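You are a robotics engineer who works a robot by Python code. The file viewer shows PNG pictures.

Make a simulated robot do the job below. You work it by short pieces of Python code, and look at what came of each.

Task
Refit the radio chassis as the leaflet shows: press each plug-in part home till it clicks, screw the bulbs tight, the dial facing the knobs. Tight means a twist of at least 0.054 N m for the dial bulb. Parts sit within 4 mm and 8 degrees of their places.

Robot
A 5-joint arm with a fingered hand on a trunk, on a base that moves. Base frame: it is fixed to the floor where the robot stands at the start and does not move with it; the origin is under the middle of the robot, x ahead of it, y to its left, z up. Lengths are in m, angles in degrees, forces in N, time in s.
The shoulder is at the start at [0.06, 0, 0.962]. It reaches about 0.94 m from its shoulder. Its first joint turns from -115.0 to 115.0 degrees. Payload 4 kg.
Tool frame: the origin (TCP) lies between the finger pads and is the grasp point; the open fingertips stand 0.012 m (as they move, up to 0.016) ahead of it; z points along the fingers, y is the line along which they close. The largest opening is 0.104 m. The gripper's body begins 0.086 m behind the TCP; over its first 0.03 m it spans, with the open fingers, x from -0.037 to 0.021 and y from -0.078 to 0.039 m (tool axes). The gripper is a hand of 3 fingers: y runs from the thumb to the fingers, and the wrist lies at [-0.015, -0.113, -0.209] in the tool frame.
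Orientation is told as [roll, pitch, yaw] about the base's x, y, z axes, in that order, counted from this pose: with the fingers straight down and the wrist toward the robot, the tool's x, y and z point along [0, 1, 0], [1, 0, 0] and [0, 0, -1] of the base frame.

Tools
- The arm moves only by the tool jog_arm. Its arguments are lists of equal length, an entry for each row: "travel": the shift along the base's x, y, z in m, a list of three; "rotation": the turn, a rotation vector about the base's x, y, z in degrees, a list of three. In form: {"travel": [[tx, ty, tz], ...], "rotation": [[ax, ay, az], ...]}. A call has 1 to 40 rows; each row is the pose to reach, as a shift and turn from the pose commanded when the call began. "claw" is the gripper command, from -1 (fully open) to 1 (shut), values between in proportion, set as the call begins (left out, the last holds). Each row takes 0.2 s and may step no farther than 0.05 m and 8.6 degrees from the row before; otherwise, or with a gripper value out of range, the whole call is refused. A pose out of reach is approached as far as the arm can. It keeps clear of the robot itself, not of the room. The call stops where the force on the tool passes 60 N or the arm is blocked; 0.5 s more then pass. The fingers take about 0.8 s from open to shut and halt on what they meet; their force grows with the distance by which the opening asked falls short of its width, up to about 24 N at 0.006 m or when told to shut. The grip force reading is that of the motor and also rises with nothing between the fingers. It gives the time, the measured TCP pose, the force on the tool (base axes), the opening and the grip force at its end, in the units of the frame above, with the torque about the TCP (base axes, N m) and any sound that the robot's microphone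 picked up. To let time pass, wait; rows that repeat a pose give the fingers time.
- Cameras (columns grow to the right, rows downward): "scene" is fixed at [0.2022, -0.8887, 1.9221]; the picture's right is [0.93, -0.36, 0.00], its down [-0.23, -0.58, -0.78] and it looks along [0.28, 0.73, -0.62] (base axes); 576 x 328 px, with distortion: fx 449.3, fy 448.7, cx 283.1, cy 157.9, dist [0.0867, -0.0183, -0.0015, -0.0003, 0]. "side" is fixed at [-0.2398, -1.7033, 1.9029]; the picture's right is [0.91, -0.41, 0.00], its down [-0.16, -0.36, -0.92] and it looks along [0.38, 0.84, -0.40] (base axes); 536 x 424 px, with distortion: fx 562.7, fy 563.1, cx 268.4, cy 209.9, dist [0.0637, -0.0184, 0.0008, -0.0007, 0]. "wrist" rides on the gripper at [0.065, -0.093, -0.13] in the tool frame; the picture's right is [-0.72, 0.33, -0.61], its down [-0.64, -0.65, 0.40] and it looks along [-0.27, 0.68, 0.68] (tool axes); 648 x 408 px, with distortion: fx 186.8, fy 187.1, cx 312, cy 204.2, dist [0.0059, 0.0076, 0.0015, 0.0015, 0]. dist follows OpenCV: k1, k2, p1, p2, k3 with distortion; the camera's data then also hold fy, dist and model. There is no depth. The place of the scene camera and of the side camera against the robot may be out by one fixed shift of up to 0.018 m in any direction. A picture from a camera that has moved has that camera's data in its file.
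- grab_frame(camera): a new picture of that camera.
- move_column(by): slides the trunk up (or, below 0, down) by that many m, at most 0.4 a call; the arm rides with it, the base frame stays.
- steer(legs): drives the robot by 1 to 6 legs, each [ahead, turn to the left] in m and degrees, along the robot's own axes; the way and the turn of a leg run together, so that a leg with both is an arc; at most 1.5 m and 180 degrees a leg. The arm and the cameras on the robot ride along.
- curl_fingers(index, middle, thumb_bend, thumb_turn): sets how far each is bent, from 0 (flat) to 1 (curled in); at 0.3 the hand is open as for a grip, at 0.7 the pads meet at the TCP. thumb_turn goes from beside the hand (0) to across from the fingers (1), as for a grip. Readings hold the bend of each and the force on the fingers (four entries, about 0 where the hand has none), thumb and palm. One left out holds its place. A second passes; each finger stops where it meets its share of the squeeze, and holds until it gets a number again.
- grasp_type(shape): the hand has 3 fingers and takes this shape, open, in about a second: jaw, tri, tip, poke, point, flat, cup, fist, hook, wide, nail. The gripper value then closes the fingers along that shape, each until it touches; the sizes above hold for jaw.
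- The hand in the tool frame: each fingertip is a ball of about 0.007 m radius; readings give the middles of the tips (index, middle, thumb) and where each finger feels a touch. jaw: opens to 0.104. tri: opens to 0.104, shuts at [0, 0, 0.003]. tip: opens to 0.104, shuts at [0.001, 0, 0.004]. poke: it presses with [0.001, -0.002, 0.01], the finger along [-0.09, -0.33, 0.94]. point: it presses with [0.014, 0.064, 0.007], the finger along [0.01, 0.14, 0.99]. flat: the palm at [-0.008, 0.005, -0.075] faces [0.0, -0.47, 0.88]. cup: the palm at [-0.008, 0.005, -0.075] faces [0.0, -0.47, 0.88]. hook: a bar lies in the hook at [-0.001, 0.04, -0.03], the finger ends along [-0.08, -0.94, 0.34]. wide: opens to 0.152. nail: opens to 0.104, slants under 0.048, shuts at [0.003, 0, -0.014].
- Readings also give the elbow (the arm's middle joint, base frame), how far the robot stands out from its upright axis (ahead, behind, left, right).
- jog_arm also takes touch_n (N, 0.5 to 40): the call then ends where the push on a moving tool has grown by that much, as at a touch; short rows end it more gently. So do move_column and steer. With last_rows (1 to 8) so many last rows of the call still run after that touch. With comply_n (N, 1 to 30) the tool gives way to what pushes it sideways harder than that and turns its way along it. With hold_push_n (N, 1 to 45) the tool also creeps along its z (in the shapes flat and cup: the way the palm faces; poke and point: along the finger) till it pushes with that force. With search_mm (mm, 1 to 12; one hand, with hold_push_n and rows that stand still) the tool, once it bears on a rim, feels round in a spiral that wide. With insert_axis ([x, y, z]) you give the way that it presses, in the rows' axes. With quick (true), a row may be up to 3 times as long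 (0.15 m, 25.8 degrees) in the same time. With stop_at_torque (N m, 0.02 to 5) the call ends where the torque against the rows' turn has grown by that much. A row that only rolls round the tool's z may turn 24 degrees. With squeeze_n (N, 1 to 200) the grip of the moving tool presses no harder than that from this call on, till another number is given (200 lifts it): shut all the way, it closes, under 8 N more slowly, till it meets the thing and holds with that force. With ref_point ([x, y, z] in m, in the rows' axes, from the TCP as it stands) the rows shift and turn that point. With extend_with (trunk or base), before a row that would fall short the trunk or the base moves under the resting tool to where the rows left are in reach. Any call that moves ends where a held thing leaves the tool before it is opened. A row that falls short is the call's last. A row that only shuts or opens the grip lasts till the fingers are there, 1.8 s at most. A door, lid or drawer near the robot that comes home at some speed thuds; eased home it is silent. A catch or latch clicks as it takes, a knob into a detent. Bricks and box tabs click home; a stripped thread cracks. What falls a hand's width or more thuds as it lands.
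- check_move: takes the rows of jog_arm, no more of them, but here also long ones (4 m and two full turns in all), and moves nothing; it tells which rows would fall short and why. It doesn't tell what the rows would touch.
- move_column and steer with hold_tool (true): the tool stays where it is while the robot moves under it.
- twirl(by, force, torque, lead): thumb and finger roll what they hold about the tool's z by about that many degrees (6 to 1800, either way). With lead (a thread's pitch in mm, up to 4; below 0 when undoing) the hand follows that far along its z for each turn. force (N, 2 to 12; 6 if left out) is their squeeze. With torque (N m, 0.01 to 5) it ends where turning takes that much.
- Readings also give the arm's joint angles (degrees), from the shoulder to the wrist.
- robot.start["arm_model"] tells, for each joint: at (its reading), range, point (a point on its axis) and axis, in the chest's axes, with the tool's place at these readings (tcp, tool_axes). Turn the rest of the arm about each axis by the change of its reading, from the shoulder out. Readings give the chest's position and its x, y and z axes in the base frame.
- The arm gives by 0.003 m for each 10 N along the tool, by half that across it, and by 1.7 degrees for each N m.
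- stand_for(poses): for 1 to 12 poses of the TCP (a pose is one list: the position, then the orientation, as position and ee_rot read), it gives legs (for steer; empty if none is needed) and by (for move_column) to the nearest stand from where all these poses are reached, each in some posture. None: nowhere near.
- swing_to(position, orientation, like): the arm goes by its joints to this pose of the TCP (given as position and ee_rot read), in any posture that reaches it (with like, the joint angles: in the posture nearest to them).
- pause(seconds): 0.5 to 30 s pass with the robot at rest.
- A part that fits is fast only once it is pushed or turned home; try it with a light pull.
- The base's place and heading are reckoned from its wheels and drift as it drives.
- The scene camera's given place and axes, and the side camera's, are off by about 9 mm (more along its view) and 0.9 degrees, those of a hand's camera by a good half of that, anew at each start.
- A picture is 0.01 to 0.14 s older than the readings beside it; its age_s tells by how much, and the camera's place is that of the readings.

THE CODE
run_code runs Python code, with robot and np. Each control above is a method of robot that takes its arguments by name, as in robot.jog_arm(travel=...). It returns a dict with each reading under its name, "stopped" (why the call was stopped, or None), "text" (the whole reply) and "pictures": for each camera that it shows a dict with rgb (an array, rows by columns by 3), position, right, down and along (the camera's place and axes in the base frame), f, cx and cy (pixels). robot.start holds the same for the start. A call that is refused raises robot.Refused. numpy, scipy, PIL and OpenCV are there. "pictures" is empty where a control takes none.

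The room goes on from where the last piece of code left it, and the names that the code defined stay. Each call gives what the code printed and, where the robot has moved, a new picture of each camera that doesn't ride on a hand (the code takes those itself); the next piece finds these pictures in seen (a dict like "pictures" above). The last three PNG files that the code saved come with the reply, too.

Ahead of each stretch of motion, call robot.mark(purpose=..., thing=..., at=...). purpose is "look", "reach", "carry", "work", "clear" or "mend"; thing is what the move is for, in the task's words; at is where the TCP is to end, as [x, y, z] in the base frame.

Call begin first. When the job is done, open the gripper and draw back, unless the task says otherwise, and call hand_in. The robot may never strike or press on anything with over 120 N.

Request:
begin()

```text
The code runs in /workdir/runs/start0.
time_s: 0.0
position: [0.222, 0.4778, 1.0192]
ee_rot: [0.4, 0.1, 69.0]
force: [0.2, -0.9, -0.2]
wrist_torque: [-0.01, -0.05, 0.03]
width: 0.1036
grip_force: 0.1
shape: jaw
bend: [0.3, 0.3, 0.3, 0.97]
finger forces: [0.0, 0.0, 0.0, 0.0, 0.1, 0.1]
fingertips: [[0.0064, 0.0581, 0.0033], [-0.0107, 0.0585, 0.0045], [-0.0007, -0.0586, 0.002]]
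joint angles: [-69.6, 0.7, 0.0, 107.1, 0.0, 35.3, 0.7]
elbow: [0.0734, 0.0369, 1.3026]
trunk travel left (down, up): [-0.475, 0.515]
robot x, y, heading: [0.0006, -0.0023, -0.2]
stands out: [0.286, 0.286, 0.548, 0.326]
chest position: [-0.0003, 0.0008, 0.9624]
chest axes: [[1.0, 0.0, 0.0], [0.0, 1.0, -0.0002], [0.0, 0.0002, 1.0]]
at 0 s; pictures: scene, side
```

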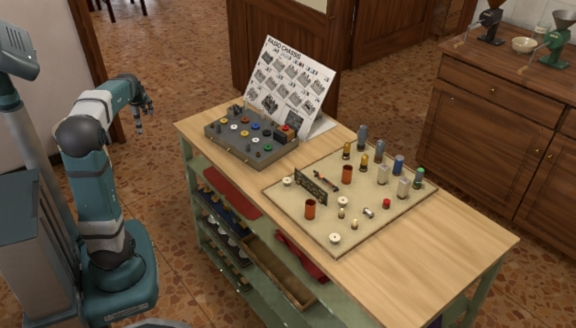

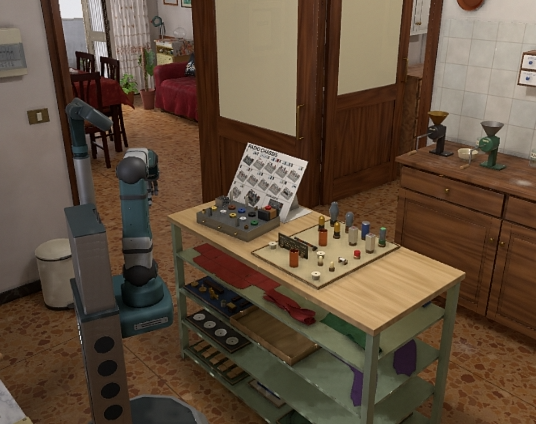

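```python
import json
from PIL import Image
def show(d,ind=0):
    for k,v in d.items():
        if k=='pictures':
            for c,p in v.items():
                print(c,{kk:(vv if kk!='rgb' else vv.shape) for kk,vv in p.items()})
        else: print(k,v)
show(robot.start)
def big(rgb,name,box=None,s=3):
    im=Image.fromarray(rgb)
    if box: im=im.crop(box)
    im=im.resize((int(im.width*s),int(im.height*s)),Image.BICUBIC)
    im.save(name)
P=robot.start['pictures']
big(P['scene']['rgb'],'a.png',(170,20,450,270),5)
big(P['side']['rgb'],'b.png',(180,130,420,300),5)
w=robot.grab_frame(camera='wrist')
print(w.keys())
big(w['pictures']['wrist']['rgb'],'c.png',None,2)
show(w)
```

```text
stopped None
text time_s: 0.0
position: [0.222, 0.4778, 1.0192]
ee_rot: [0.4, 0.1, 69.0]
force: [0.2, -0.9, -0.2]
wrist_torque: [-0.01, -0.05, 0.03]
width: 0.1036
grip_force: 0.1
shape: jaw
bend: [0.3, 0.3, 0.3, 0.97]
finger forces: [0.0, 0.0, 0.0, 0.0, 0.1, 0.1]
fingertips: [[0.0064, 0.0581, 0.0033], [-0.0107, 0.0585, 0.0045], [-0.0007, -0.0586, 0.002]]
joint angles: [-69.6, 0.7, 0.0, 107.1, 0.0, 35.3, 0.7]
elbow: [0.0734, 0.0369, 1.3026]
trunk travel left (down, up): [-0.475, 0.515]
robot x, y, heading: [0.0006, -0.0023, -0.2]
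stands out: [0.286, 0.286, 0.548, 0.326]
chest position: [-0.0003, 0.0008, 0.9624]
chest axes: [[1.0, 0.0, 0.0], [0.0, 1.0, -0.0002], [0.0, 0.0002, 1.0]]
time_s 0.0
position [0.222, 0.4778, 1.0192]
ee_rot [0.4, 0.1, 69.0]
force [0.2, -0.9, -0.2]
wrist_torque [-0.01, -0.05, 0.03]
width 0.1036
grip_force 0.1
shape jaw
bend [0.3, 0.3, 0.3, 0.97]
finger forces [0.0, 0.0, 0.0, 0.0, 0.1, 0.1]
fingertips [[0.0064, 0.0581, 0.0033], [-0.0107, 0.0585, 0.0045], [-0.0007, -0.0586, 0.002]]
joint angles [-69.6, 0.7, 0.0, 107.1, 0.0, 35.3, 0.7]
elbow [0.0734, 0.0369, 1.3026]
trunk travel left (down, up) [-0.475, 0.515]
robot x, y, heading [0.0006, -0.0023, -0.2]
stands out [0.286, 0.286, 0.548, 0.326]
chest position [-0.0003, 0.0008, 0.9624]
chest axes [[1.0, 0.0, 0.0], [0.0, 1.0, -0.0002], [0.0, 0.0002, 1.0]]
scene {'position': array([ 0.2022, -0.8887,  1.9221]), 'right': array([ 0.9311, -0.3648,  0.    ]), 'down': array([-0.228 , -0.5819, -0.7807]), 'along': array([ 0.2848,  0.7269, -0.6249]), 'f': 449.3, 'cx': 283.1, 'cy': 157.9, 'fy': 448.7, 'dist': array([ 0.0867, -0.0183, -0.0015, -0.0003,  0.    ]), 'model': 'radial', 'age_s': 0.08, 'rgb': (328, 576, 3)}
wrist {'position': array([0.1285, 0.414 , 1.1506]), 'right': array([0.7917, 0.0457, 0.6092]), 'down': array([ 0.3622, -0.8382, -0.4077]), 'along': array([ 0.4921,  0.5434, -0.6801]), 'f': 186.8, 'cx': 312.0, 'cy': 204.2, 'fy': 187.1, 'dist': array([0.0059, 0.0076, 0.0015, 0.0015, 0.    ]), 'model': 'radial', 'age_s': 0.107, 'rgb': (408, 648, 3)}
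side {'position': array([-0.2398, -1.7033,  1.9029]), 'right': array([ 0.9104, -0.4137,  0.    ]), 'down': array([-0.1648, -0.3626, -0.9172]), 'along': array([ 0.3795,  0.8351, -0.3983]), 'f': 562.7, 'cx': 268.4, 'cy': 209.9, 'fy': 563.1, 'dist': array([ 0.0637, -0.0184,  0.0008, -0.0007,  0.    ]), 'model': 'radial', 'age_s': 0.107, 'rgb': (424, 536, 3)}
arm_model {'at': [-69.56, 0.66, 0.0, 107.06, 0.0, 35.28, 0.66], 'range': [[-112.0, 112.0], [-18.0, 155.0], [0.0, 0.0], [2.0, 147.0], [0.0, 0.0], [-115.0, 115.0], [-172.0, 172.0]], 'point': [[0.06, -0.0001, -0.0999], [0.06, -0.0002, 0.0001], [0.0604, 0.0009, 0.1019], [0.0744, 0.0385, 0.339], [0.1162, 0.1504, 0.3401], [0.1964, 0.3657, 0.2667], [0.2111, 0.4052, 0.2108]], 'axis': [[0.0, 0.0002, -1.0], [-0.937, 0.3493, 0.0001], [0.0, 0.0, 0.0], [-0.937, 0.3493, 0.0001], [0.0, 0.0, 0.0], [-0.937, 0.3493, 0.0001], [0.2102, 0.564, -0.7986]], 'slides': [False, False, False, False, False, False, False], 'tcp': [0.2215, 0.4776, 0.0576], 'tool_axes': [[-0.9338, 0.3578, 0.007], [0.3578, 0.9338, 0.0001], [-0.0065, 0.0026, -1.0]]}
dict_keys(['stopped', 'text', 'taken', 'pictures'])
stopped None
text taken
taken 
wrist {'position': array([0.1285, 0.414 , 1.1506]), 'right': array([0.7917, 0.0457, 0.6092]), 'down': array([ 0.3622, -0.8382, -0.4077]), 'along': array([ 0.4921,  0.5434, -0.6801]), 'f': 186.8, 'cx': 312.0, 'cy': 204.2, 'fy': 187.1, 'dist': array([0.0059, 0.0076, 0.0015, 0.0015, 0.    ]), 'model': 'radial', 'age_s': 0.107, 'rgb': (408, 648, 3)}
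at 0 s; pictures: a.png, b.png, c.png
```

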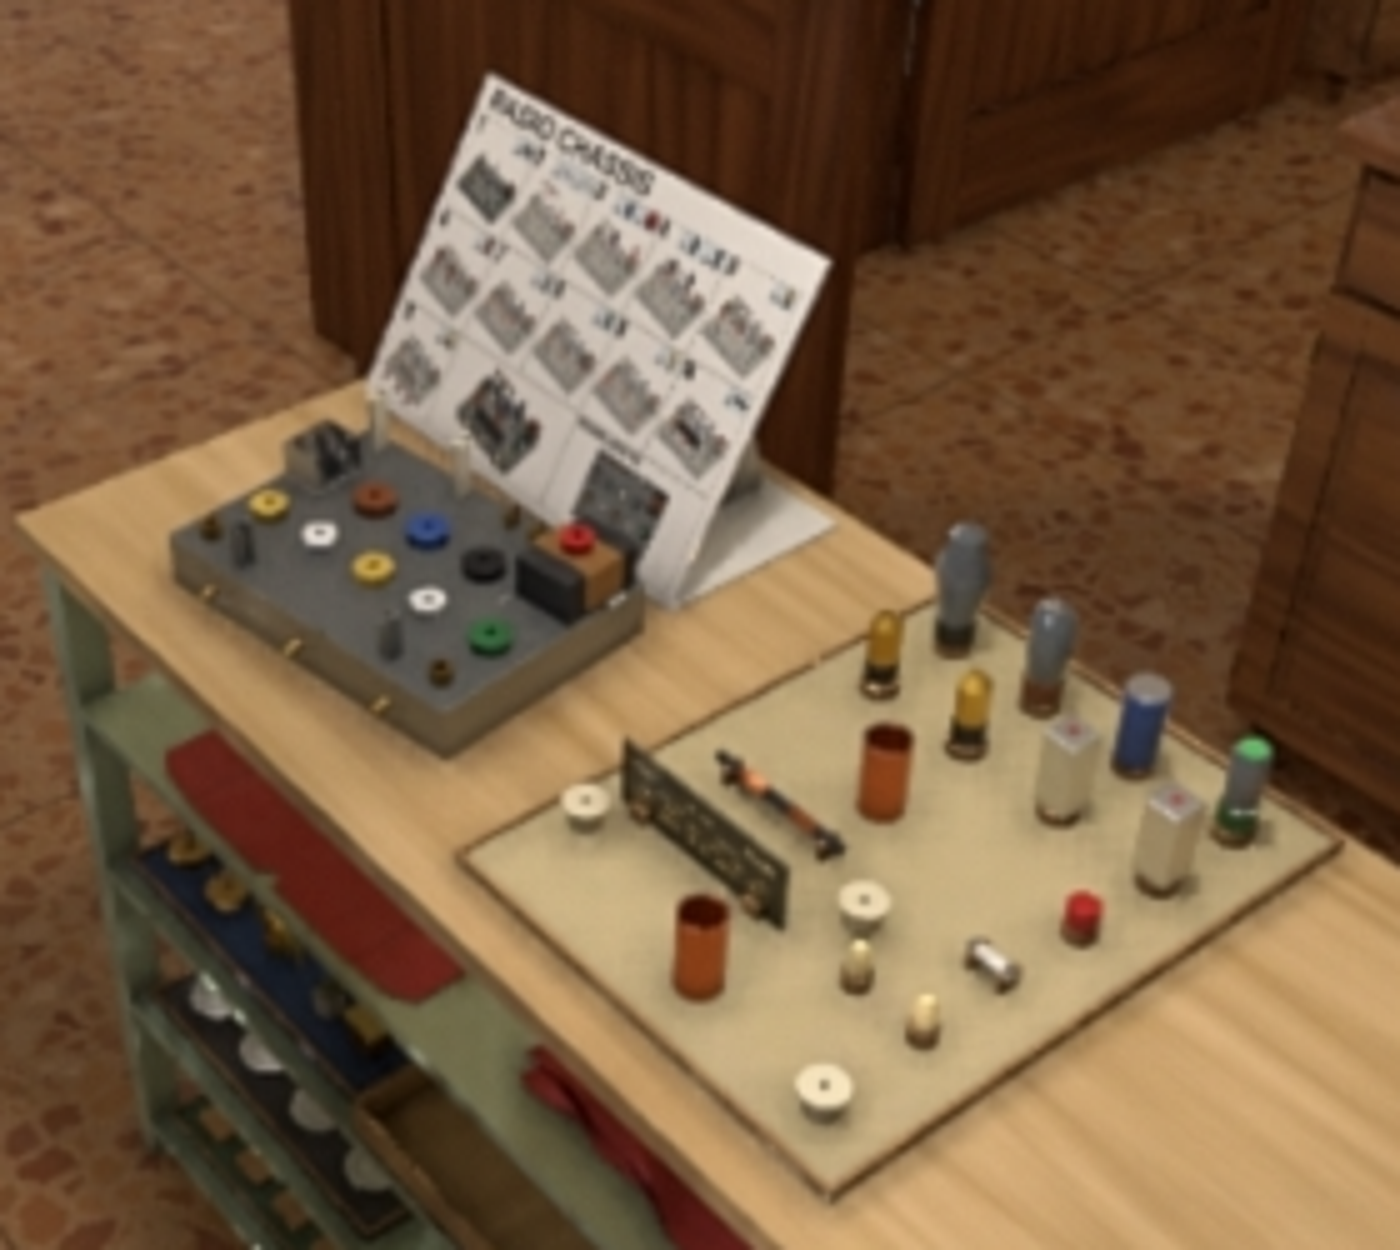

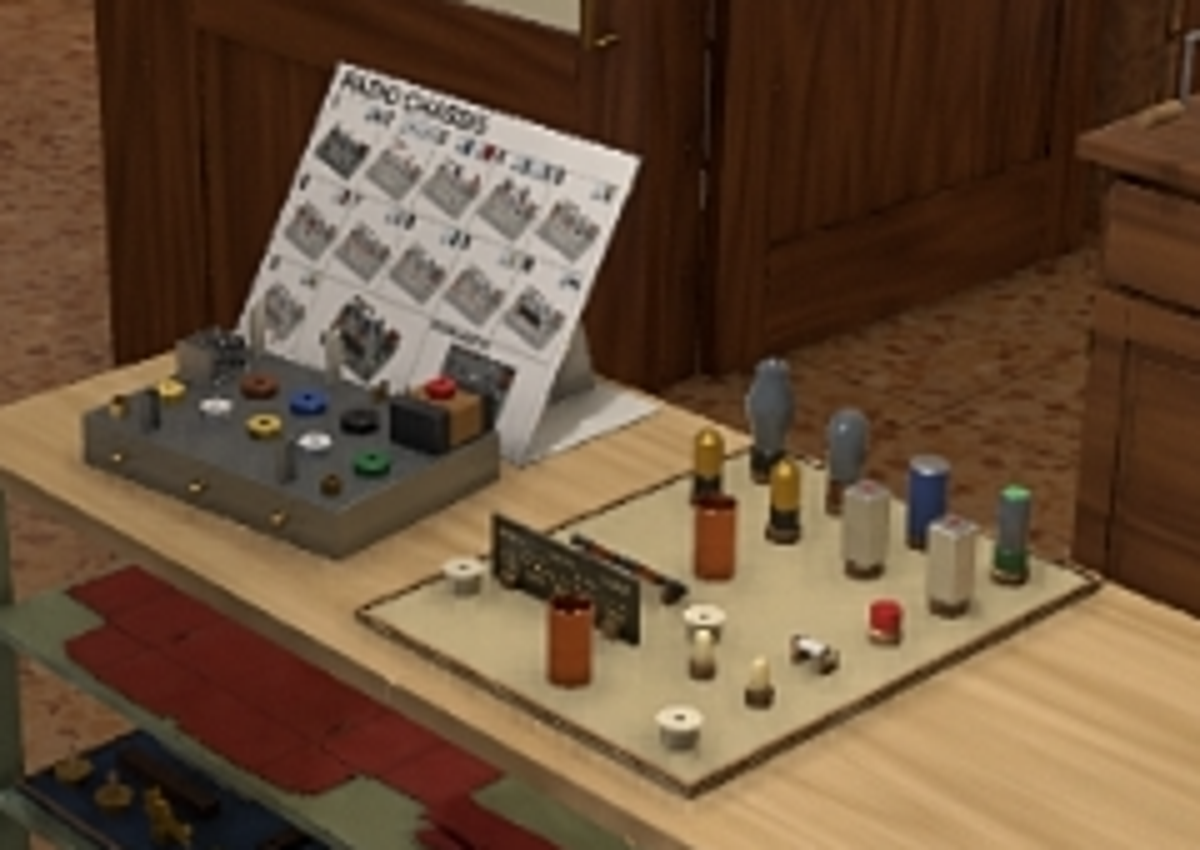

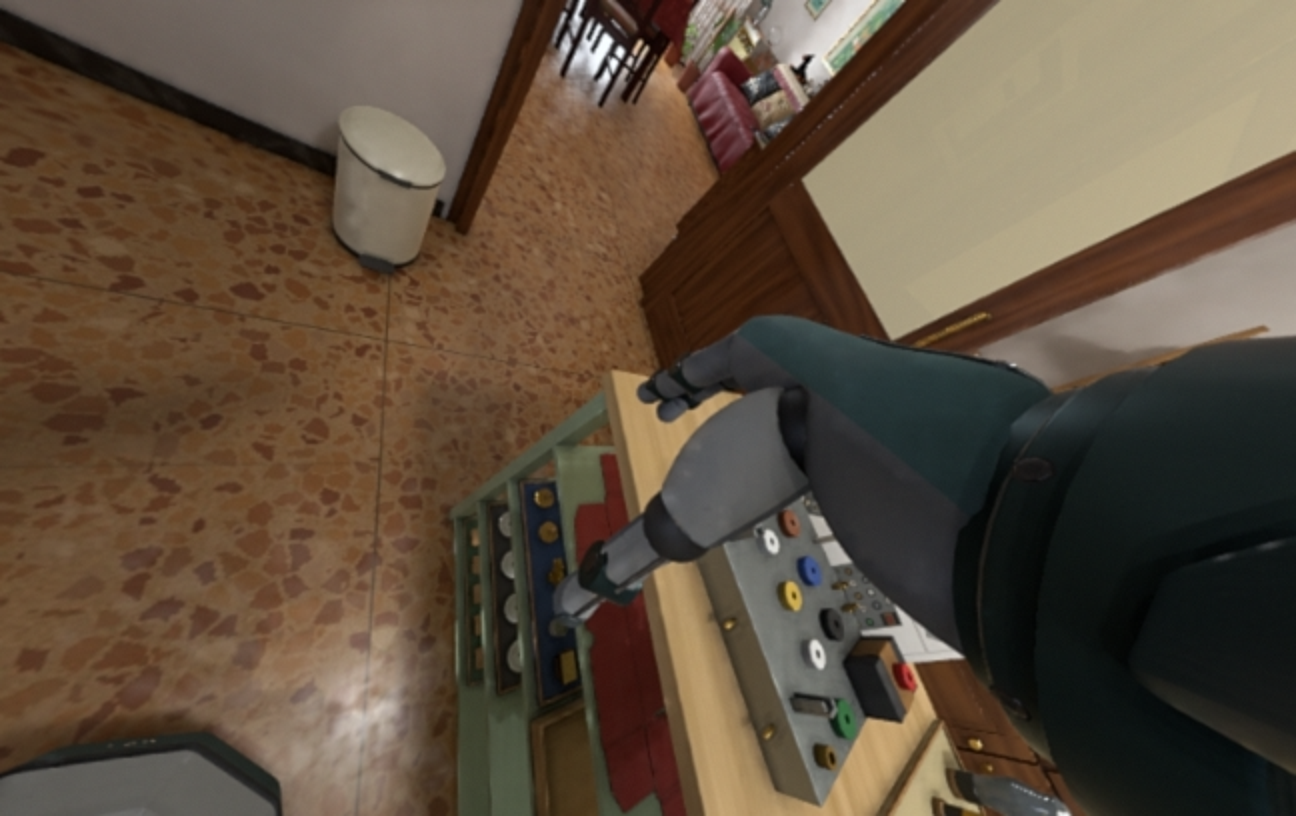

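```python
import cv2
from scipy.spatial.transform import Rotation as Rot
np.set_printoptions(precision=4,suppress=True,linewidth=160)
def Kd(c):
    return np.array([[c['f'],0,c['cx']],[0,c['fy'],c['cy']],[0,0,1.]]),np.array(c['dist'],float)
def Rc(c):
    R=np.array([c['right'],c['down'],c['along']]).T
    U,_,V=np.linalg.svd(R); return U@V
def ray(c,u,v):
    K,d=Kd(c)
    p=cv2.undistortPoints(np.array([[[u,v]]],float),K,d)[0,0]
    r=Rc(c)@np.array([p[0],p[1],1]); return np.array(c['position']),r/np.linalg.norm(r)
def proj(c,X):
    K,d=Kd(c); X=np.atleast_2d(np.array(X,float))
    Y=(X-c['position'])@Rc(c)
    return cv2.projectPoints(Y,np.zeros(3),np.zeros(3),K,d)[0].reshape(-1,2)
def onz(c,u,v,z):
    o,r=ray(c,u,v); return o+r*(z-o[2])/r[2]
def tri(obs):
    A=np.zeros((3,3));b=np.zeros(3)
    for c,u,v in obs:
        o,r=ray(c,u,v);M=np.eye(3)-np.outer(r,r);A+=M;b+=M@o
    X=np.linalg.solve(A,b)
    return X,[np.round(proj(c,X)[0]-[u,v],2) for c,u,v in obs]
S0=P['scene'];D0=P['side'];W0=w['pictures']['wrist']
def sa(x,y): return (S0,170+(x+.5)/5-.5,20+(y+.5)/5-.5)
def sb(x,y): return (D0,180+(x+.5)/5-.5,130+(y+.5)/5-.5)
def sc(x,y): return (W0,(x+.5)/2-.5,(y+.5)/2-.5)
pts={'leafTL':[sa(490,73),sb(342,62)],'leafTR':[sa(831,262),sb(641,157)],'leafBR':[sa(680,603),sb(521,463)],
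'red':[sa(577,536),sb(440,385),sc(906,676)],'green':[sa(490,633),sb(372,461),sc(845,718)],'white2':[sa(427,598),sb(314,440),sc(817,653)],
'yel2':[sa(373,565),sb(263,424),sc(792,595)],'blue':[sa(427,527),sb(309,400),sc(811,570)],'black':[sa(483,562),sb(359,418),sc(834,624)],
'brown':[sa(374,495),sb(259,383),sc(791,522)],'white1':[sa(319,532),sb(216,405),sc(769,541)],'yel1':[sa(269,502),sb(170,387)],
'chFRtop':[sa(446,712),sb(337,515)],'chFRbot':[sa(446,756),sb(337,558)],'chFLtop':[sa(171,538),sb(83,417)],
'trayFL':[sa(459,855),sb(357,612)],'trayFR':[sa(830,1195),sb(690,794)],'trayBR':[sa(1342,843),sb(1102,580)],
'knob1':[sa(586,800),sb(463,570)],'knob2':[sa(864,900),sb(704,616)],'knob3':[sa(824,1085),sb(680,718)],
'shaft3':[sa(378,707),sb(275,520),sc(766,734)],'shaft2':[sa(289,651),sb(192,488),sc(727,625)],'shaft1':[sa(205,596),sb(115,459)],
'eye':[sa(1254,747),sb(1016,492)],'cap':[sa(1148,686),sb(930,464)],'if1':[sa(1072,731),sb(869,488)],'if2':[sa(1176,799),sb(955,522)],
'redplug':[sa(1083,903),sb(885,608)],'sh1':[sa(888,738),sb(716,501)],'sh2':[sa(703,910),sb(571,602)]}
for k,o in pts.items():
    X,e=tri(o[:2]); print(k,X,e, tri(o) if len(o)>2 else '')
```

```text
leafTL [0.9192 1.1383 0.9909] [array([1.09, 0.46]), array([-0.97, -0.38])] 
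leafTR [1.03   0.6195 1.019 ] [array([-0.21, -0.01]), array([0.18, 0.  ])] 
leafBR [0.8814 0.5751 0.7341] [array([-0.38, -0.05]), array([0.34, 0.03])] 
red [0.7785 0.5532 0.8457] [array([0.63, 0.14]), array([-0.55, -0.1 ])] (array([0.7205, 0.4158, 0.9248]), [array([-0.14,  5.34]), array([ 0.26, -3.29]), array([ 0.82, -2.97])])
green [0.6828 0.5001 0.8067] [array([1.08, 0.28]), array([-0.95, -0.23])] (array([0.6351, 0.3749, 0.8846]), [array([0.12, 5.33]), array([ 0.01, -3.64]), array([ 0.23, -3.2 ])])
white2 [0.6487 0.56   0.8102] [array([1.07, 0.32]), array([-0.94, -0.27])] (array([0.6037, 0.4309, 0.8871]), [array([-0.01,  5.31]), array([ 0.17, -3.45]), array([ 0.68, -3.01])])
yel2 [0.624 0.631 0.803] [array([1.11, 0.38]), array([-0.98, -0.32])] (array([0.5774, 0.4861, 0.8862]), [array([-0.13,  5.63]), array([ 0.39, -3.61]), array([ 0.83, -3.04])])
blue [0.6864 0.6696 0.8019] [array([1.26, 0.4 ]), array([-1.12, -0.34])] (array([0.6352, 0.5216, 0.8849]), [array([0.23, 5.49]), array([ 0.13, -3.44]), array([ 0.86, -2.72])])
black [0.7114 0.5981 0.8059] [array([0.93, 0.26]), array([-0.83, -0.21])] (array([0.6608, 0.463 , 0.8849]), [array([0.03, 5.18]), array([ 0.2 , -3.33]), array([ 0.64, -2.66])])
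brown [0.6601 0.7394 0.798 ] [array([1.3 , 0.47]), array([-1.16, -0.41])] (array([0.6086, 0.5779, 0.8857]), [array([0.17, 5.66]), array([ 0.34, -3.57]), array([ 0.79, -2.75])])
white1 [0.5952 0.6884 0.8064] [array([1.5 , 0.58]), array([-1.33, -0.51])] (array([0.5519, 0.5428, 0.8861]), [array([0.21, 5.78]), array([ 0.13, -3.37]), array([ 1.48, -3.16])])
yel1 [0.5665 0.7429 0.8099] [array([1.61, 0.69]), array([-1.42, -0.61])] 
chFRtop [0.6204 0.4331 0.7927] [array([0.93, 0.25]), array([-0.82, -0.2 ])] 
chFRbot [0.617  0.4268 0.7527] [array([0.96, 0.25]), array([-0.85, -0.21])] 
chFLtop [0.4764 0.742  0.7945] [array([1.53, 0.71]), array([-1.34, -0.64])] 
trayFL [0.584  0.3004 0.765 ] [array([0.95, 0.23]), array([-0.83, -0.18])] 
trayFR [ 0.6969 -0.0912  0.7708] [array([0.67, 0.05]), array([-0.56, -0.  ])] 
trayBR [1.1961 0.0645 0.7761] [array([-0.02,  0.  ]), array([ 0.02, -0.01])] 
knob1 [0.6904 0.3103 0.7784] [array([0.77, 0.14]), array([-0.67, -0.1 ])] 
knob2 [0.8297 0.1237 0.7915] [array([0.39, 0.02]), array([-0.33,  0.  ])] 
knob3 [ 0.7219 -0.0284  0.7984] [array([0.63, 0.05]), array([-0.52, -0.  ])] 
shaft3 [0.577  0.4774 0.7769] [array([0.91, 0.28]), array([-0.8 , -0.23])] (array([0.5391, 0.3611, 0.8523]), [array([-0.32,  5.27]), array([ 0.33, -3.65]), array([ 0.43, -3.6 ])])
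shaft2 [0.5307 0.5736 0.7775] [array([0.99, 0.36]), array([-0.87, -0.31])] (array([0.4958, 0.4498, 0.8529]), [array([-0.36,  5.2 ]), array([ 0.52, -3.49]), array([ 0.69, -3.08])])
shaft1 [0.4874 0.6773 0.7736] [array([1.4, 0.6]), array([-1.23, -0.53])] 
eye [1.1307 0.1082 0.8553] [array([-0.37,  0.05]), array([ 0.3 , -0.07])] 
cap [1.1103 0.2105 0.8428] [array([-0.16,  0.02]), array([ 0.13, -0.02])] 
if1 [1.0236 0.1774 0.8498] [array([ 0.11, -0.01]), array([-0.09,  0.01])] 
if2 [1.0468 0.0788 0.8559] [array([-0.03,  0.  ]), array([ 0.03, -0.  ])] 
redplug [0.966  0.0559 0.8021] [array([ 0.05, -0.  ]), array([-0.04,  0.01])] 
sh1 [0.9014 0.2325 0.8374] [array([0.26, 0.01]), array([-0.22,  0.01])] 
sh2 [0.6963 0.1116 0.8394] [array([0.61, 0.07]), array([-0.52, -0.04])]
at 0 s; pictures: none, as the robot has not moved
```

```python
for k,o in pts.items():
    if len(o)>2:
        print(k,tri([o[0],o[2]]),tri([o[1],o[2]]))
print(robot.check_move.__doc__)
print([m for m in dir(robot) if not m.startswith('_')])
```

```text
red (array([0.7196, 0.4163, 0.9338]), [array([-0.42,  3.41]), array([ 5.  , -2.92])]) (array([0.7172, 0.4087, 0.9174]), [array([ 0.23, -1.07]), array([-2.25,  0.49])])
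green (array([0.6321, 0.3756, 0.8959]), [array([-0.77,  3.03]), array([ 4.88, -2.74])]) (array([0.6342, 0.3679, 0.8764]), [array([ 0.46, -1.3 ]), array([-2.92,  0.47])])
white2 (array([0.6012, 0.4308, 0.898 ]), [array([-0.73,  3.17]), array([ 4.92, -2.87])]) (array([0.6019, 0.424 , 0.879 ]), [array([ 0.41, -1.15]), array([-2.48,  0.51])])
yel2 (array([0.5755, 0.4853, 0.8978]), [array([-0.7 ,  3.44]), array([ 5.11, -3.13])]) (array([0.5745, 0.4786, 0.8778]), [array([ 0.44, -1.21]), array([-2.49,  0.61])])
blue (array([0.6324, 0.5206, 0.8962]), [array([-0.46,  3.45]), array([ 4.6, -3. ])]) (array([0.633 , 0.5142, 0.8765]), [array([ 0.32, -1.1 ]), array([-2.05,  0.6 ])])
black (array([0.6587, 0.4628, 0.8952]), [array([-0.53,  3.19]), array([ 4.44, -2.72])]) (array([0.6584, 0.456 , 0.8771]), [array([ 0.33, -1.12]), array([-2.2 ,  0.54])])
brown (array([0.6065, 0.5762, 0.8975]), [array([-0.35,  3.58]), array([ 4.57, -3.21])]) (array([0.6051, 0.5695, 0.8775]), [array([ 0.34, -1.19]), array([-2.13,  0.72])])
white1 (array([0.5487, 0.5408, 0.8982]), [array([-0.64,  3.73]), array([ 5.29, -3.43])]) (array([0.5498, 0.5353, 0.877 ]), [array([ 0.33, -0.89]), array([-1.76,  0.49])])
shaft3 (array([0.5367, 0.3615, 0.8645]), [array([-1.15,  2.81]), array([ 5.13, -2.75])]) (array([0.5377, 0.3541, 0.844 ]), [array([ 0.65, -1.22]), array([-3.04,  0.36])])
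shaft2 (array([0.4937, 0.4486, 0.8657]), [array([-1.09,  2.88]), array([ 4.98, -2.65])]) (array([0.4938, 0.4433, 0.8446]), [array([ 0.65, -1.14]), array([-2.69,  0.43])])
None
['Refused', 'start']
at 0 s; pictures: none, as the robot has not moved
```

```python
zt=0.835
def ss(u,v): return (S0,u,v)
for k,o in dict(tabFL=ss(174,124),tabBR=ss(519,240),tabBL=ss(243,96),tabF=ss(330,273)).items(): print(k,onz(*o,zt))
for k,o in dict(tabFL=(D0,167,216),tabFR=(D0,371,332),tabBR=(D0,466,274)).items(): print(k,onz(*o,zt))
for k,z in dict(leafBR=zt,chFRbot=zt,chFRtop=zt+.04,chFLtop=zt+.04,trayFL=zt,trayFR=zt,trayBR=zt,knob1=zt+.025,knob2=zt+.025,knob3=zt+.025,eye=zt+.08,cap=zt+.07,if1=zt+.07,if2=zt+.07,redplug=zt+.03,sh1=zt+.06,sh2=zt+.06,red=zt+.085,green=zt+.045).items():
    print(k,[onz(*o,z) for o in pts[k]])
for z in (1.05,1.08,1.1):
    print(z,onz(*pts['leafTL'][0],z),onz(*pts['leafTR'][0],z))
print(onz(*sa(368,390),zt+.02))
```

```text
tabFL [0.3503 0.7593 0.835 ]
tabBR [ 1.2281 -0.2699  0.835 ]
tabBL [0.6922 0.8744 0.835 ]
tabF [ 0.6286 -0.1757  0.835 ]
tabFL [0.3202 0.6657 0.835 ]
tabFR [ 0.6723 -0.482   0.835 ]
tabBR [ 1.2034 -0.3201  0.835 ]
leafBR [array([0.825 , 0.4498, 0.835 ]), array([0.7833, 0.3793, 0.835 ])]
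chFRbot [array([0.5849, 0.337 , 0.835 ]), array([0.5582, 0.2712, 0.835 ])]
chFRtop [array([0.5871, 0.3394, 0.875 ]), array([0.5589, 0.2714, 0.875 ])]
chFLtop [array([0.4523, 0.6327, 0.875 ]), array([0.4277, 0.5549, 0.875 ])]
trayFL [array([0.5581, 0.2308, 0.835 ]), array([0.5358, 0.1742, 0.835 ])]
trayFR [array([ 0.6675, -0.1347,  0.835 ]), array([ 0.6456, -0.1834,  0.835 ])]
trayBR [array([1.1451, 0.0155, 0.835 ]), array([ 1.1209, -0.0279,  0.835 ])]
knob1 [array([0.6533, 0.2264, 0.86  ]), array([0.625 , 0.1621, 0.86  ])]
knob2 [array([0.7905, 0.0629, 0.86  ]), array([0.765 , 0.0106, 0.86  ])]
knob3 [array([ 0.6916, -0.0747,  0.86  ]), array([ 0.6699, -0.1227,  0.86  ])]
eye [array([1.0801, 0.0522, 0.915 ]), array([1.0511, 0.0049, 0.915 ])]
cap [array([1.0586, 0.147 , 0.905 ]), array([1.0304, 0.0982, 0.905 ])]
if1 [array([0.981 , 0.1226, 0.905 ]), array([0.9578, 0.0788, 0.905 ])]
if2 [array([1.008 , 0.0342, 0.905 ]), array([ 0.9863, -0.0048,  0.905 ])]
redplug [array([0.9229, 0.0029, 0.865 ]), array([ 0.8972, -0.0447,  0.865 ])]
sh1 [array([0.8634, 0.1733, 0.895 ]), array([0.8405, 0.1274, 0.895 ])]
sh2 [array([0.6692, 0.0613, 0.895 ]), array([0.6491, 0.0156, 0.895 ])]
red [array([0.7368, 0.4553, 0.92  ]), array([0.7086, 0.3924, 0.92  ]), array([0.7234, 0.41  , 0.92  ])]
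green [array([0.648 , 0.4121, 0.88  ]), array([0.624, 0.349, 0.88 ]), array([0.6399, 0.369 , 0.88  ])]
1.05 [0.8706 1.0163 1.05  ] [1.0023 0.5673 1.05  ]
1.08 [0.8476 0.9508 1.08  ] [0.9748 0.5172 1.08  ]
1.1 [0.8323 0.9071 1.1   ] [0.9564 0.4839 1.1   ]
[0.6798 0.8282 0.855 ]
at 0 s; pictures: none, as the robot has not moved
```

```python
from scipy.optimize import least_squares
import pickle,time
AM=robot.start['arm_model']
R0=np.array([[0,1,0],[1,0,0],[0,0,-1.]]).T
def Rrpy(e): return Rot.from_euler('xyz',e,degrees=True).as_matrix()@R0
def rpy(R): return Rot.from_matrix(R@R0.T).as_euler('xyz',degrees=True)
def rv(v): return Rot.from_rotvec(np.radians(np.array(v,float))).as_matrix()
def orth(R):
    U,_,V=np.linalg.svd(R); return U@V
JI=[0,1,3,5,6]
def fk_chest(q):  # q: 5 angles
    p=np.array(AM['tcp']);R=orth(np.array(AM['tool_axes']).T)
    for k in range(4,-1,-1):
        j=JI[k];a=np.array(AM['axis'][j]);a=a/np.linalg.norm(a);o=np.array(AM['point'][j])
        Q=rv(a*(q[k]-AM['at'][j]));p=o+Q@(p-o);R=Q@R
    return p,R
ST=dict(robot.start)
def chest(st=None):
    st=st or ST
    return np.array(st['chest position']),orth(np.array(st['chest axes']).T)
def fk(q,ch=None):
    c,C=ch or chest(); p,R=fk_chest(q); return c+C@p,C@R
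def qnow(): return np.array(ST['joint angles'])[JI]
LO=np.array([-112,-18,2,-115,-172.]);HI=np.array([112,155,147,115,172.])
def ik(p,pitch=0,roll=0,ch=None,q0=None):
    # pitch>0 : fingers tilt outward ; roll = last joint
    c,C=ch or chest(); d=C.T@(np.array(p)-c)-[0.06,0,0]
    x0=[-np.degrees(np.arctan2(d[1],d[0])),30,80] if q0 is None else q0[:3]
    def f(x): return fk([x[0],x[1],x[2],143-pitch-x[1]-x[2],roll],(c,C))[0]-p
    s=least_squares(f,np.clip(x0,LO[:3]+.01,HI[:3]-.01),bounds=(LO[:3],HI[:3]),x_scale=100,xtol=1e-10,ftol=1e-12,gtol=1e-12)
    x=s.x;q=np.array([x[0],x[1],x[2],143-pitch-x[1]-x[2],roll])
    return q,np.linalg.norm(s.fun)
print(fk(qnow())[0],rpy(fk(qnow())[1]))
for r in (0.25,0.3,0.6,0.75,0.78,0.8,0.81):
    q,e=ik([0.06+r,0,0.9624-0.209]);print(r,q,e,rpy(fk(q)[1]))
def now(): return np.array(ST['position']),Rrpy(ST['ee_rot'])
def prnow():
    q=qnow(); return 143-q[1]-q[2]-q[3],q[4]
def path(wps,step=0.04,astep=6.5,ease=True,start=None,rnd=0.03):
    """wps: list of (x,y,z[,pitch,roll]); returns list of (p,R) feasible for the 5-joint arm, corners rounded"""
    p0,_=now(); a,b=prnow()
    W=[np.r_[p0,a,b] if start is None else np.array(start,float)]
    for x in wps:
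        x=list(x); W.append(np.array(x+[0,0][:5-len(x)],float))
    W=np.array(W)
    # round the corners
    D=[W[0]]
    for i in range(1,len(W)-1):
        la=np.linalg.norm((W[i]-W[i-1])[:3]);lb=np.linalg.norm((W[i+1]-W[i])[:3])
        A=W[i]+(W[i-1]-W[i])*min(.45,rnd/max(la,1e-6));B=W[i]+(W[i+1]-W[i])*min(.45,rnd/max(lb,1e-6))
        for s in np.linspace(0,1,6): D.append((1-s)**2*A+2*s*(1-s)*W[i]+s*s*B)
    D.append(W[-1]);F=[D[0]]
    for A,B in zip(D[:-1],D[1:]):
        n=max(1,int(np.linalg.norm((B-A)[:3])/0.04+np.abs(B-A)[3:].max()/8)+1)
        for s in np.linspace(0,1,n+1)[1:]: F.append(A+(B-A)*s)
    F=np.array(F);Q=[];q=None
    for x in F:
        q,e=ik(x[:3],x[3],x[4],q0=q);Q.append(fk(q)[1])
    cost=[0]
    for i in range(1,len(F)):
        cost.append(cost[-1]+max(np.linalg.norm((F[i]-F[i-1])[:3])/step,np.degrees(Rot.from_matrix(Q[i]@Q[i-1].T).magnitude())/astep,1e-9))
    cost=np.array(cost);L=cost[-1]
    if ease and L>1.5:
        n=int(np.ceil(L+1.4)); v=np.ones(n); v[0]=.55; v[-1]=.35
        if n>3: v[-2]=.75
        s=np.cumsum(v)/v.sum()*L
    else:
        n=max(1,int(np.ceil(L))); s=np.linspace(0,L,n+1)[1:]
    out=[];q=None
    for si in s:
        x=np.array([np.interp(si,cost,F[:,k]) for k in range(5)])
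        q,e=ik(x[:3],x[3],x[4],q0=q)
        if e>0.0008 or abs(q[3])>115: print('WARN reach',x,q,e)
        out.append((x[:3],fk(q)[1]))
    return out
def rows(ps,base=None):
    p0,Rr=base or now()
    return dict(travel=[(p-p0).tolist() for p,R in ps],rotation=[np.degrees(Rot.from_matrix(R@Rr.T).as_rotvec()).tolist() for p,R in ps])
LOG=[]
def upd(r,pr=True):
    global ST
    ST={**ST,**r}; LOG.append({k:v for k,v in r.items() if k!='pictures'})
    if pr:
        extra=[l for l in r['text'].split('\n') if l.split(':')[0] not in ('time_s','position','ee_rot','force','wrist_torque','width','grip_force','shape','bend','finger forces','fingertips','joint angles','elbow','trunk travel left (down, up)','robot x, y, heading','stands out','chest position','chest axes')]
        print('t',r.get('time_s'),'p',r.get('position'),'e',r.get('ee_rot'),'F',r.get('force'),'T',r.get('wrist_torque'),'w',r.get('width'),'g',r.get('grip_force'),'ff',r.get('finger forces'),'stop',r.get('stopped'),extra)
    return r
def go(wps,step=0.04,astep=6.5,ease=True,rnd=0.03,**kw):
    return upd(robot.jog_arm(**rows(path(wps,step,astep,ease,rnd=rnd)),**kw))
IM={}
def snap(name,s=2,save=True):
    c=robot.grab_frame(camera='wrist')['pictures']['wrist']
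    c=dict(c);c['st']={k:v for k,v in ST.items() if k not in('pictures','arm_model')};IM[name]=c
    if save: big(c['rgb'],name+'.png',None,s)
    return c
IM['w0']=dict(W0,st={k:v for k,v in ST.items() if k not in('pictures','arm_model')})
ps=path([(0.50,0.33,1.06)])
print(len(ps));print(robot.check_move(**rows(ps))['text'])
```

```text
[0.2208 0.4783 1.0192] [ 0.4201  0.1051 69.0429]
0.25 [  2.4184  13.3158 147.     -17.3158   0.    ] 0.13258827060080305 [-0.0002  0.0031 -2.4164]
0.3 [  2.3924  13.3303 147.     -17.3303   0.    ] 0.0825884406566862 [-0.0002  0.0031 -2.3905]
0.6 [  1.5062  36.603  103.9116   2.4853   0.    ] 2.2441460957876882e-12 [-0.0002  0.0031 -1.5042]
0.75 [ 1.2041 58.9461 60.6782 23.3757  0.    ] 5.738812111625449e-15 [-0.0002  0.0031 -1.2021]
0.78 [ 1.1576 66.0977 46.7239 30.1784  0.    ] 4.0685196116017777e-16 [-0.0002  0.0031 -1.1556]
0.8 [ 1.1286 73.1741 32.8915 36.9344  0.    ] 2.3134335567752462e-15 [-0.0002  0.0031 -1.1266]
0.81 [ 1.1146 80.2265 19.0924 43.6812  0.    ] 1.2488639604616448e-14 [-0.0002  0.0031 -1.1126]
10
every row is in reach
fingertips at the last pose, as now bent (base frame): [[0.543, 0.368, 1.057], [0.554, 0.355, 1.056], [0.451, 0.296, 1.058]]
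at 0 s; pictures: scene, side
```

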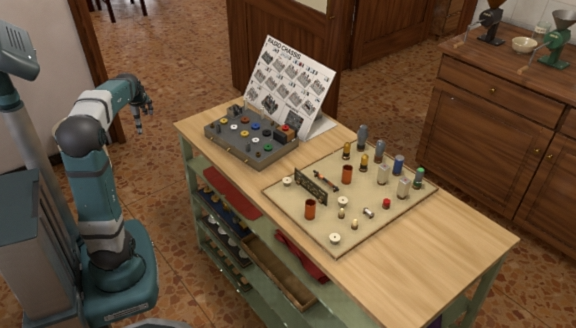

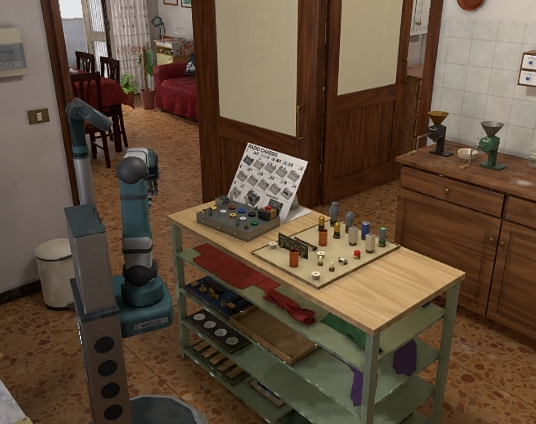

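```python
robot.mark(purpose='look',thing='leaflet and radio chassis',at=[0.56,0.30,1.02])
go([(0.56,0.30,1.02)])
snap('w1',2.4);
```

```text
t 2.9 p [0.5604, 0.3011, 1.0199] e [0.0, 0.2, 29.5] F [0.7, 0.7, 0.3] T [0.01, 0.02, -0.03] w 0.1036 g 0.1 ff [0.1, 0.1, 0.1, 0.0, 0.1, 0.0] stop None ["joints allow a turn about the tool's z of: [0.0, 0.0]"]
at 3 s; pictures: scene, side, w1.png
```

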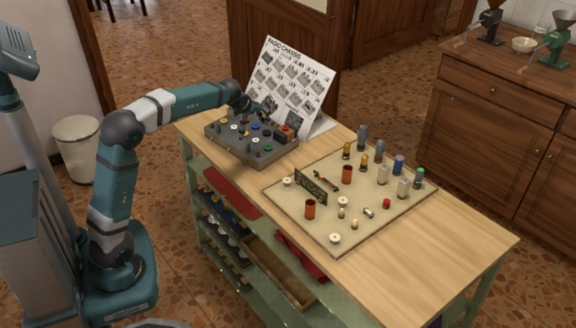

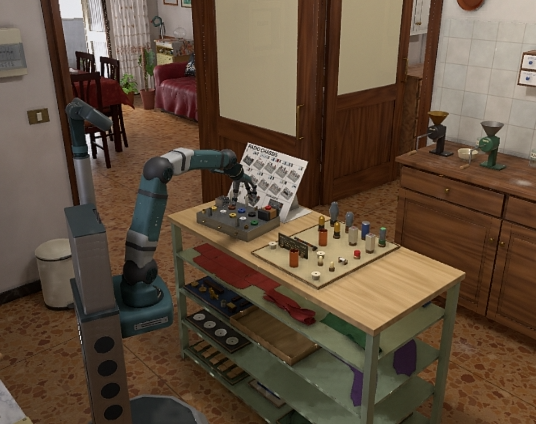

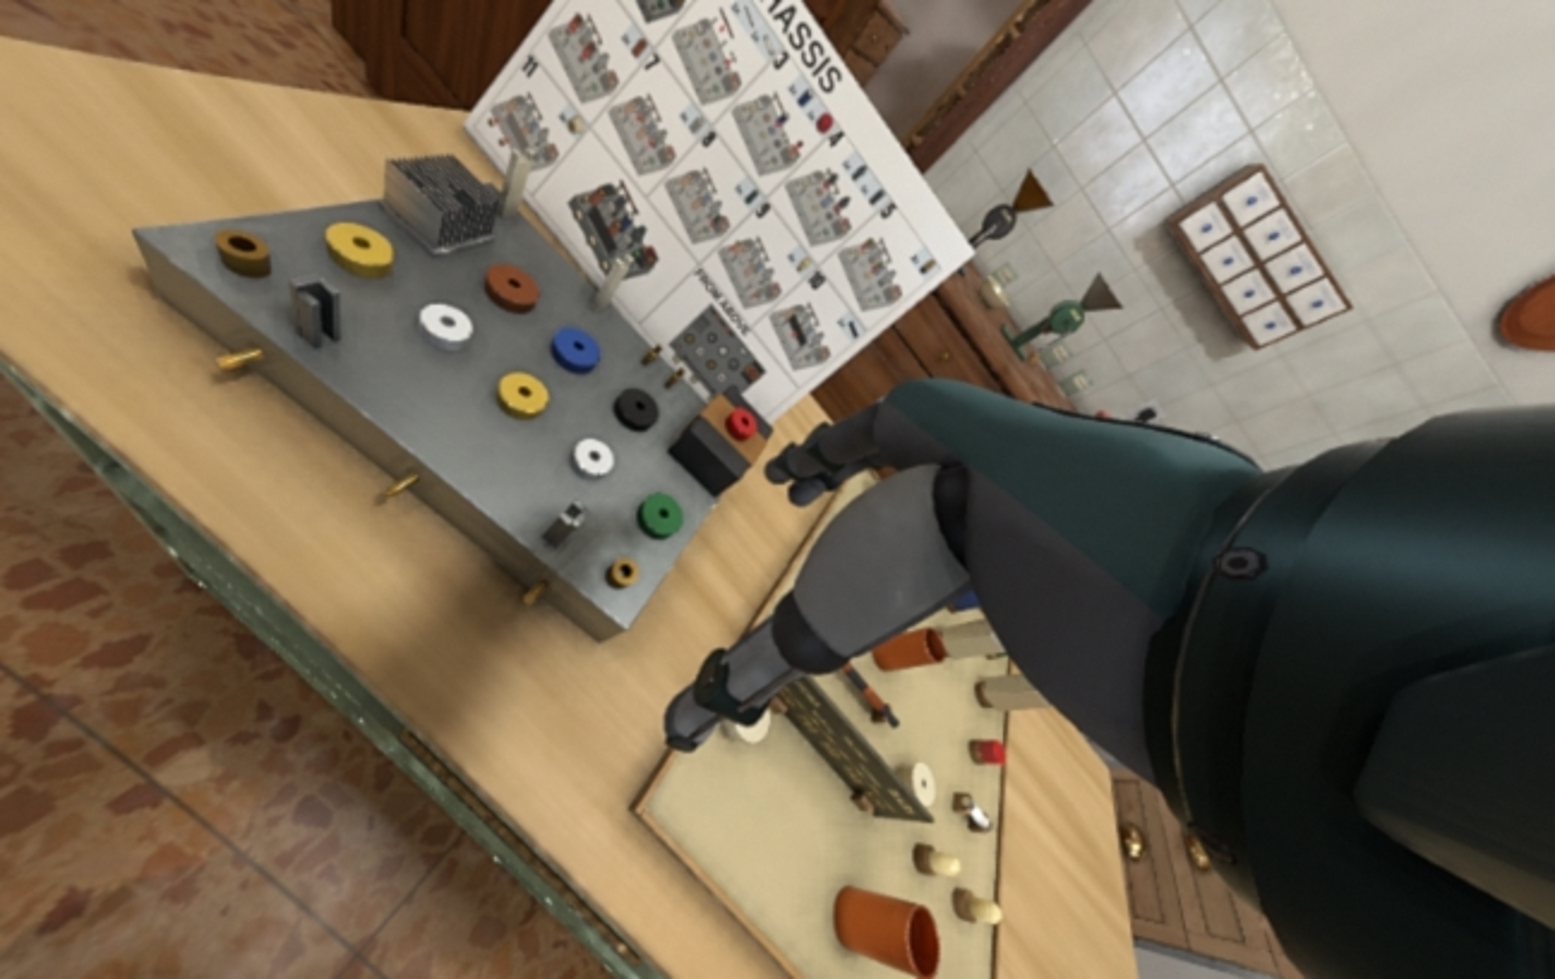

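```python
def a1(x,y): return (IM['w1'],(x+.5)/2.4-.5,(y+.5)/2.4-.5)
o1=dict(red=a1(743,422),green=a1(661,514),white2=a1(594,456),yel2=a1(524,391),blue=a1(578,345),black=a1(639,406),brown=a1(514,283),white1=a1(448,322),shaft3=a1(528,600),shaft2=a1(388,492))
for k in o1: print(k,tri([o1[k],pts[k][2]]))
print('chFRtop',tri([a1(626,628),sc(821,805)]),'chFRbot',tri([a1(600,641),sc(777,789)]))
print('leafTR',tri([a1(974,254),pts['leafTR'][0]]),tri([a1(974,254),pts['leafTR'][1]]))
print('red',tri([o1['red'],pts['red'][0]]),tri([o1['red'],pts['red'][1]]))
print('leafBL',tri([a1(464,127),sa(366,392)]))
for z in (0.83,0.84):
    print(z,[onz(*o,z) for o in (sc(612,371),sc(700,815),a1(0,352),a1(665,975),a1(0,36),a1(464,110),a1(634,808))])
```

```text
red (array([0.737 , 0.4074, 0.9126]), [array([ 0.22, -1.59]), array([-0.61,  1.24])])
green (array([0.6459, 0.365 , 0.875 ]), [array([-0.05, -2.1 ]), array([-0.39,  1.97])])
white2 (array([0.6176, 0.4222, 0.8738]), [array([ 0.09, -2.28]), array([-0.66,  1.7 ])])
yel2 (array([0.5915, 0.4798, 0.8721]), [array([ 0.12, -1.84]), array([-0.64,  1.11])])
blue (array([0.65  , 0.5167, 0.8711]), [array([ 0.18, -1.45]), array([-0.6 ,  0.82])])
black (array([0.6771, 0.4564, 0.8714]), [array([ 0.16, -1.49]), array([-0.57,  1.03])])
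brown (array([0.6233, 0.5742, 0.871 ]), [array([ 0.19, -1.88]), array([-0.76,  0.91])])
white1 (array([0.566 , 0.5383, 0.8692]), [array([ 0.1 , -2.02]), array([-0.72,  1.01])])
shaft3 (array([0.5485, 0.3497, 0.8415]), [array([-0.17, -2.96]), array([-0.37,  2.76])])
shaft2 (array([0.5046, 0.4413, 0.8406]), [array([ 0.02, -3.01]), array([-0.76,  1.96])])
chFRtop (array([0.5875, 0.3034, 0.8645]), [array([-0.27, -2.11]), array([0.02, 2.46])]) chFRbot (array([0.5886, 0.3033, 0.8173]), [array([-0.28, -2.24]), array([-0.1 ,  2.59])])
leafTR (array([0.9497, 0.4624, 1.0943]), [array([ 3.87, -7.82]), array([0.84, 4.18])]) (array([0.9366, 0.4503, 1.0831]), [array([ 0.14, -0.18]), array([0.01, 0.09])])
red (array([0.7094, 0.3988, 0.9486]), [array([ 4.57, -5.65]), array([-1.22,  3.25])]) (array([0.7145, 0.3985, 0.9216]), [array([-2.36,  1.58]), array([ 0.64, -1.04])])
leafBL (array([0.6518, 0.741 , 0.8845]), [array([  1.97, -11.6 ]), array([-0.09,  4.67])])
0.83 [array([0.3371, 0.7188, 0.83  ]), array([0.4615, 0.3052, 0.83  ]), array([0.4033, 0.5412, 0.83  ]), array([0.5363, 0.1171, 0.83  ]), array([0.4421, 0.7325, 0.83  ]), array([0.6828, 0.8108, 0.83  ]), array([0.5573, 0.1985, 0.83  ])]
0.84 [array([0.3306, 0.7093, 0.84  ]), array([0.4511, 0.3086, 0.84  ]), array([0.4047, 0.5341, 0.84  ]), array([0.5335, 0.1231, 0.84  ]), array([0.4422, 0.7193, 0.84  ]), array([0.6754, 0.7952, 0.84  ]), array([0.5538, 0.202 , 0.84  ])]
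at 3 s; pictures: none, as the robot has not moved
```

```python
def plane_view(c,O,ex,ey,w_,h_,res,interp=cv2.INTER_CUBIC):
    xs=(np.arange(int(w_/res))+.5)*res;ys=(np.arange(int(h_/res))+.5)*res
    X=np.array(O)[None,None]+xs[None,:,None]*np.array(ex)[None,None]+ys[:,None,None]*np.array(ey)[None,None]
    uv=fproj(c,X.reshape(-1,3)).reshape(len(ys),len(xs),2).astype(np.float32)
    return cv2.remap(c['rgb'],uv[...,0],uv[...,1],interp)
def fproj(c,X):
    Y=(np.atleast_2d(X)-c['position'])@Rc(c); z=np.maximum(Y[:,2],1e-4)
    x=Y[:,0]/z;y=Y[:,1]/z;k1,k2,p1,p2,k3=c['dist'];r2=x*x+y*y;g=1+k1*r2+k2*r2*r2
    return np.c_[c['f']*(x*g+2*p1*x*y+p2*(r2+2*x*x))+c['cx'],c['fy']*(y*g+p1*(r2+2*y*y)+2*p2*x*y)+c['cy']]
az=np.radians(18.3);nB=np.array([np.cos(az),np.sin(az),0]);tB=np.array([-np.sin(az),np.cos(az),0]);ez=np.array([0,0,1.])
BL=onz(*a1(464,127),0.825);TR=np.array([0.945,0.458,1.087])
print(BL,BL@nB,BL@tB,TR@nB,TR@tB)
up=(TR-BL)-tB*((TR-BL)@tB);H=np.linalg.norm(up);up/=H;Wd=(BL-TR)@tB
print(H,Wd,np.degrees(np.arccos(up[2])))
im=plane_view(IM['w1'],BL+up*(H+.02)+tB*.02,-tB,-up,Wd+.04,H+.04,0.0003)
Image.fromarray(im).save('a.png')
```

```text
[0.6773 0.7943 0.825 ] 0.8924874457775165 0.5414646601047383 1.0410156212046706 0.13811399787079437
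0.3011720752256415 0.40335066223394395 29.548962903201012
at 3 s; pictures: a.png
```

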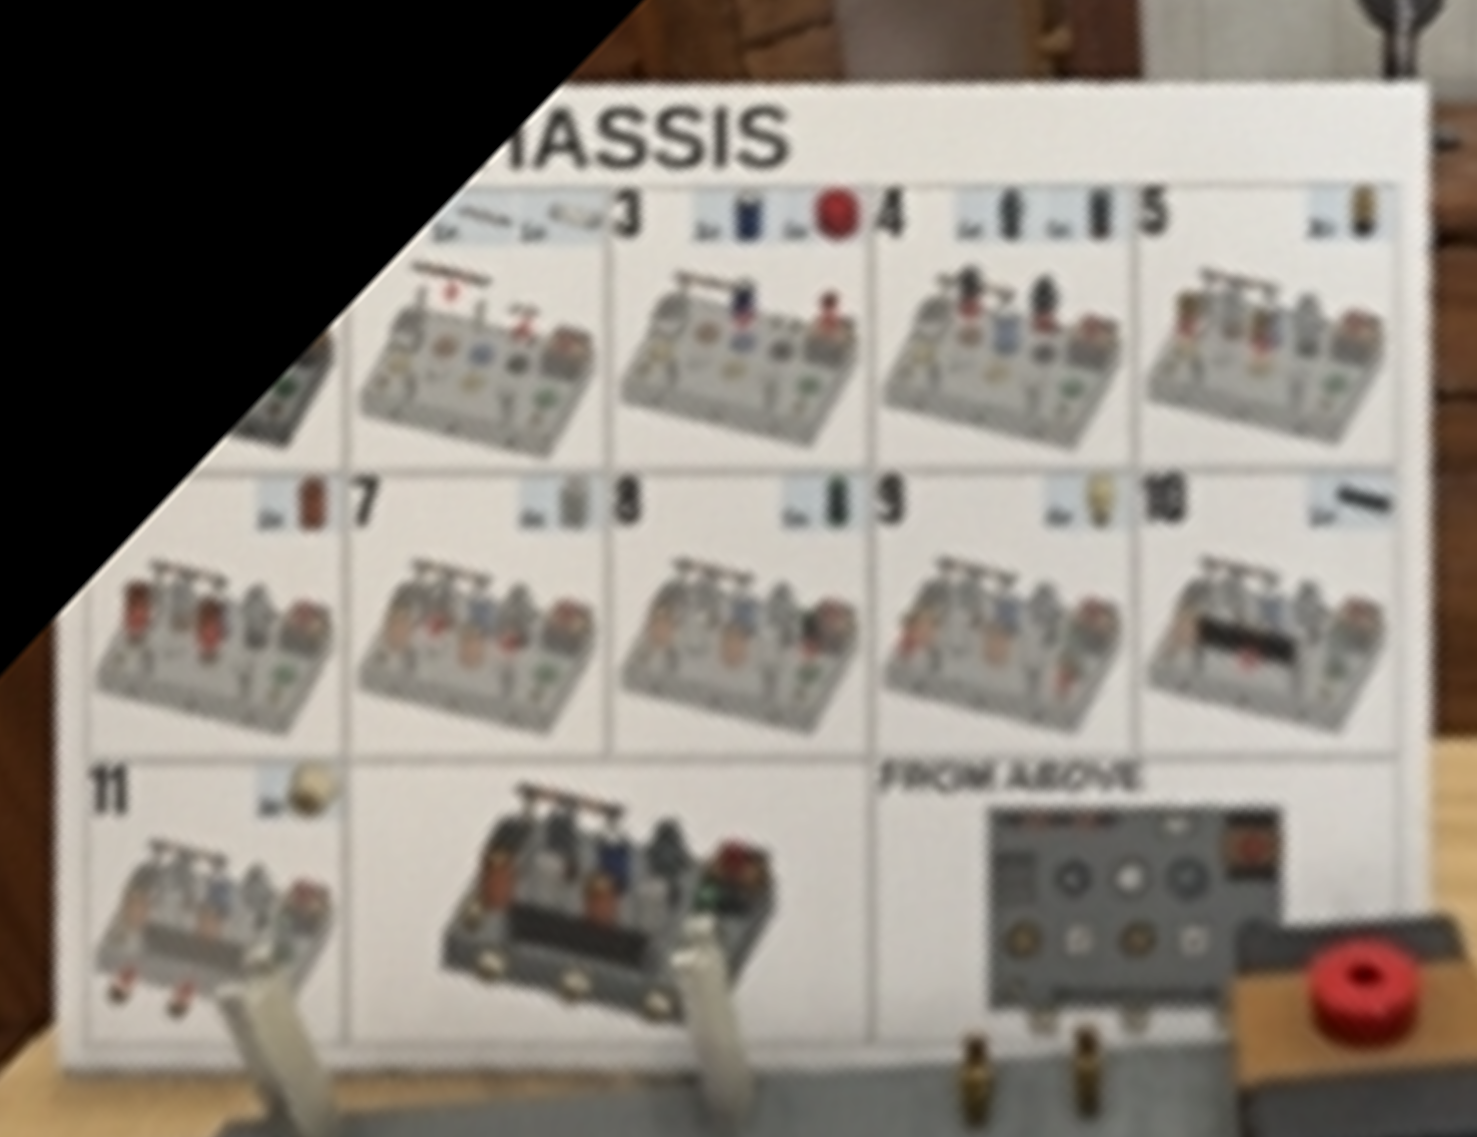

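```python
from PIL import ImageDraw
def zoom(c,box,s,name='a.png',marks=None,grid=10,gamma=1.0,lines=None):
    rgb=c['rgb']
    if gamma!=1: rgb=(255*(rgb/255.)**gamma).astype(np.uint8)
    im=Image.fromarray(rgb).crop(box);im=im.resize((int(im.width*s),int(im.height*s)),Image.LANCZOS)
    d=ImageDraw.Draw(im)
    f=lambda u,v:((u-box[0]+.5)*s-.5,(v-box[1]+.5)*s-.5)
    if grid:
        for u in range(-(-box[0]//grid)*grid,box[2],grid):
            x,_=f(u,0);d.line([(x,0),(x,8)],fill=(0,255,255));d.text((x+2,8),str(u),fill=(0,255,255))
        for v in range(-(-box[1]//grid)*grid,box[3],grid):
            _,y=f(0,v);d.line([(0,y),(8,y)],fill=(0,255,255));d.text((9,y-5),str(v),fill=(0,255,255))
    for m in (marks if marks is not None else []):
        x,y=f(*m);d.line([(x-5,y),(x+5,y)],fill=(255,0,255));d.line([(x,y-5),(x,y+5)],fill=(255,0,255))
    for L in (lines or []):
        d.line([f(*m) for m in L],fill=(0,255,0))
    if name: im.save(name)
    return im
zoom(IM['w1'],(150,50,330,220),8,'a.png')
zoom(IM['w1'],(290,245,440,408),8,'b.png')
zoom(S0,(260,115,440,260),8,'c.png');
```

```text
at 3 s; pictures: a.png, b.png, c.png
```

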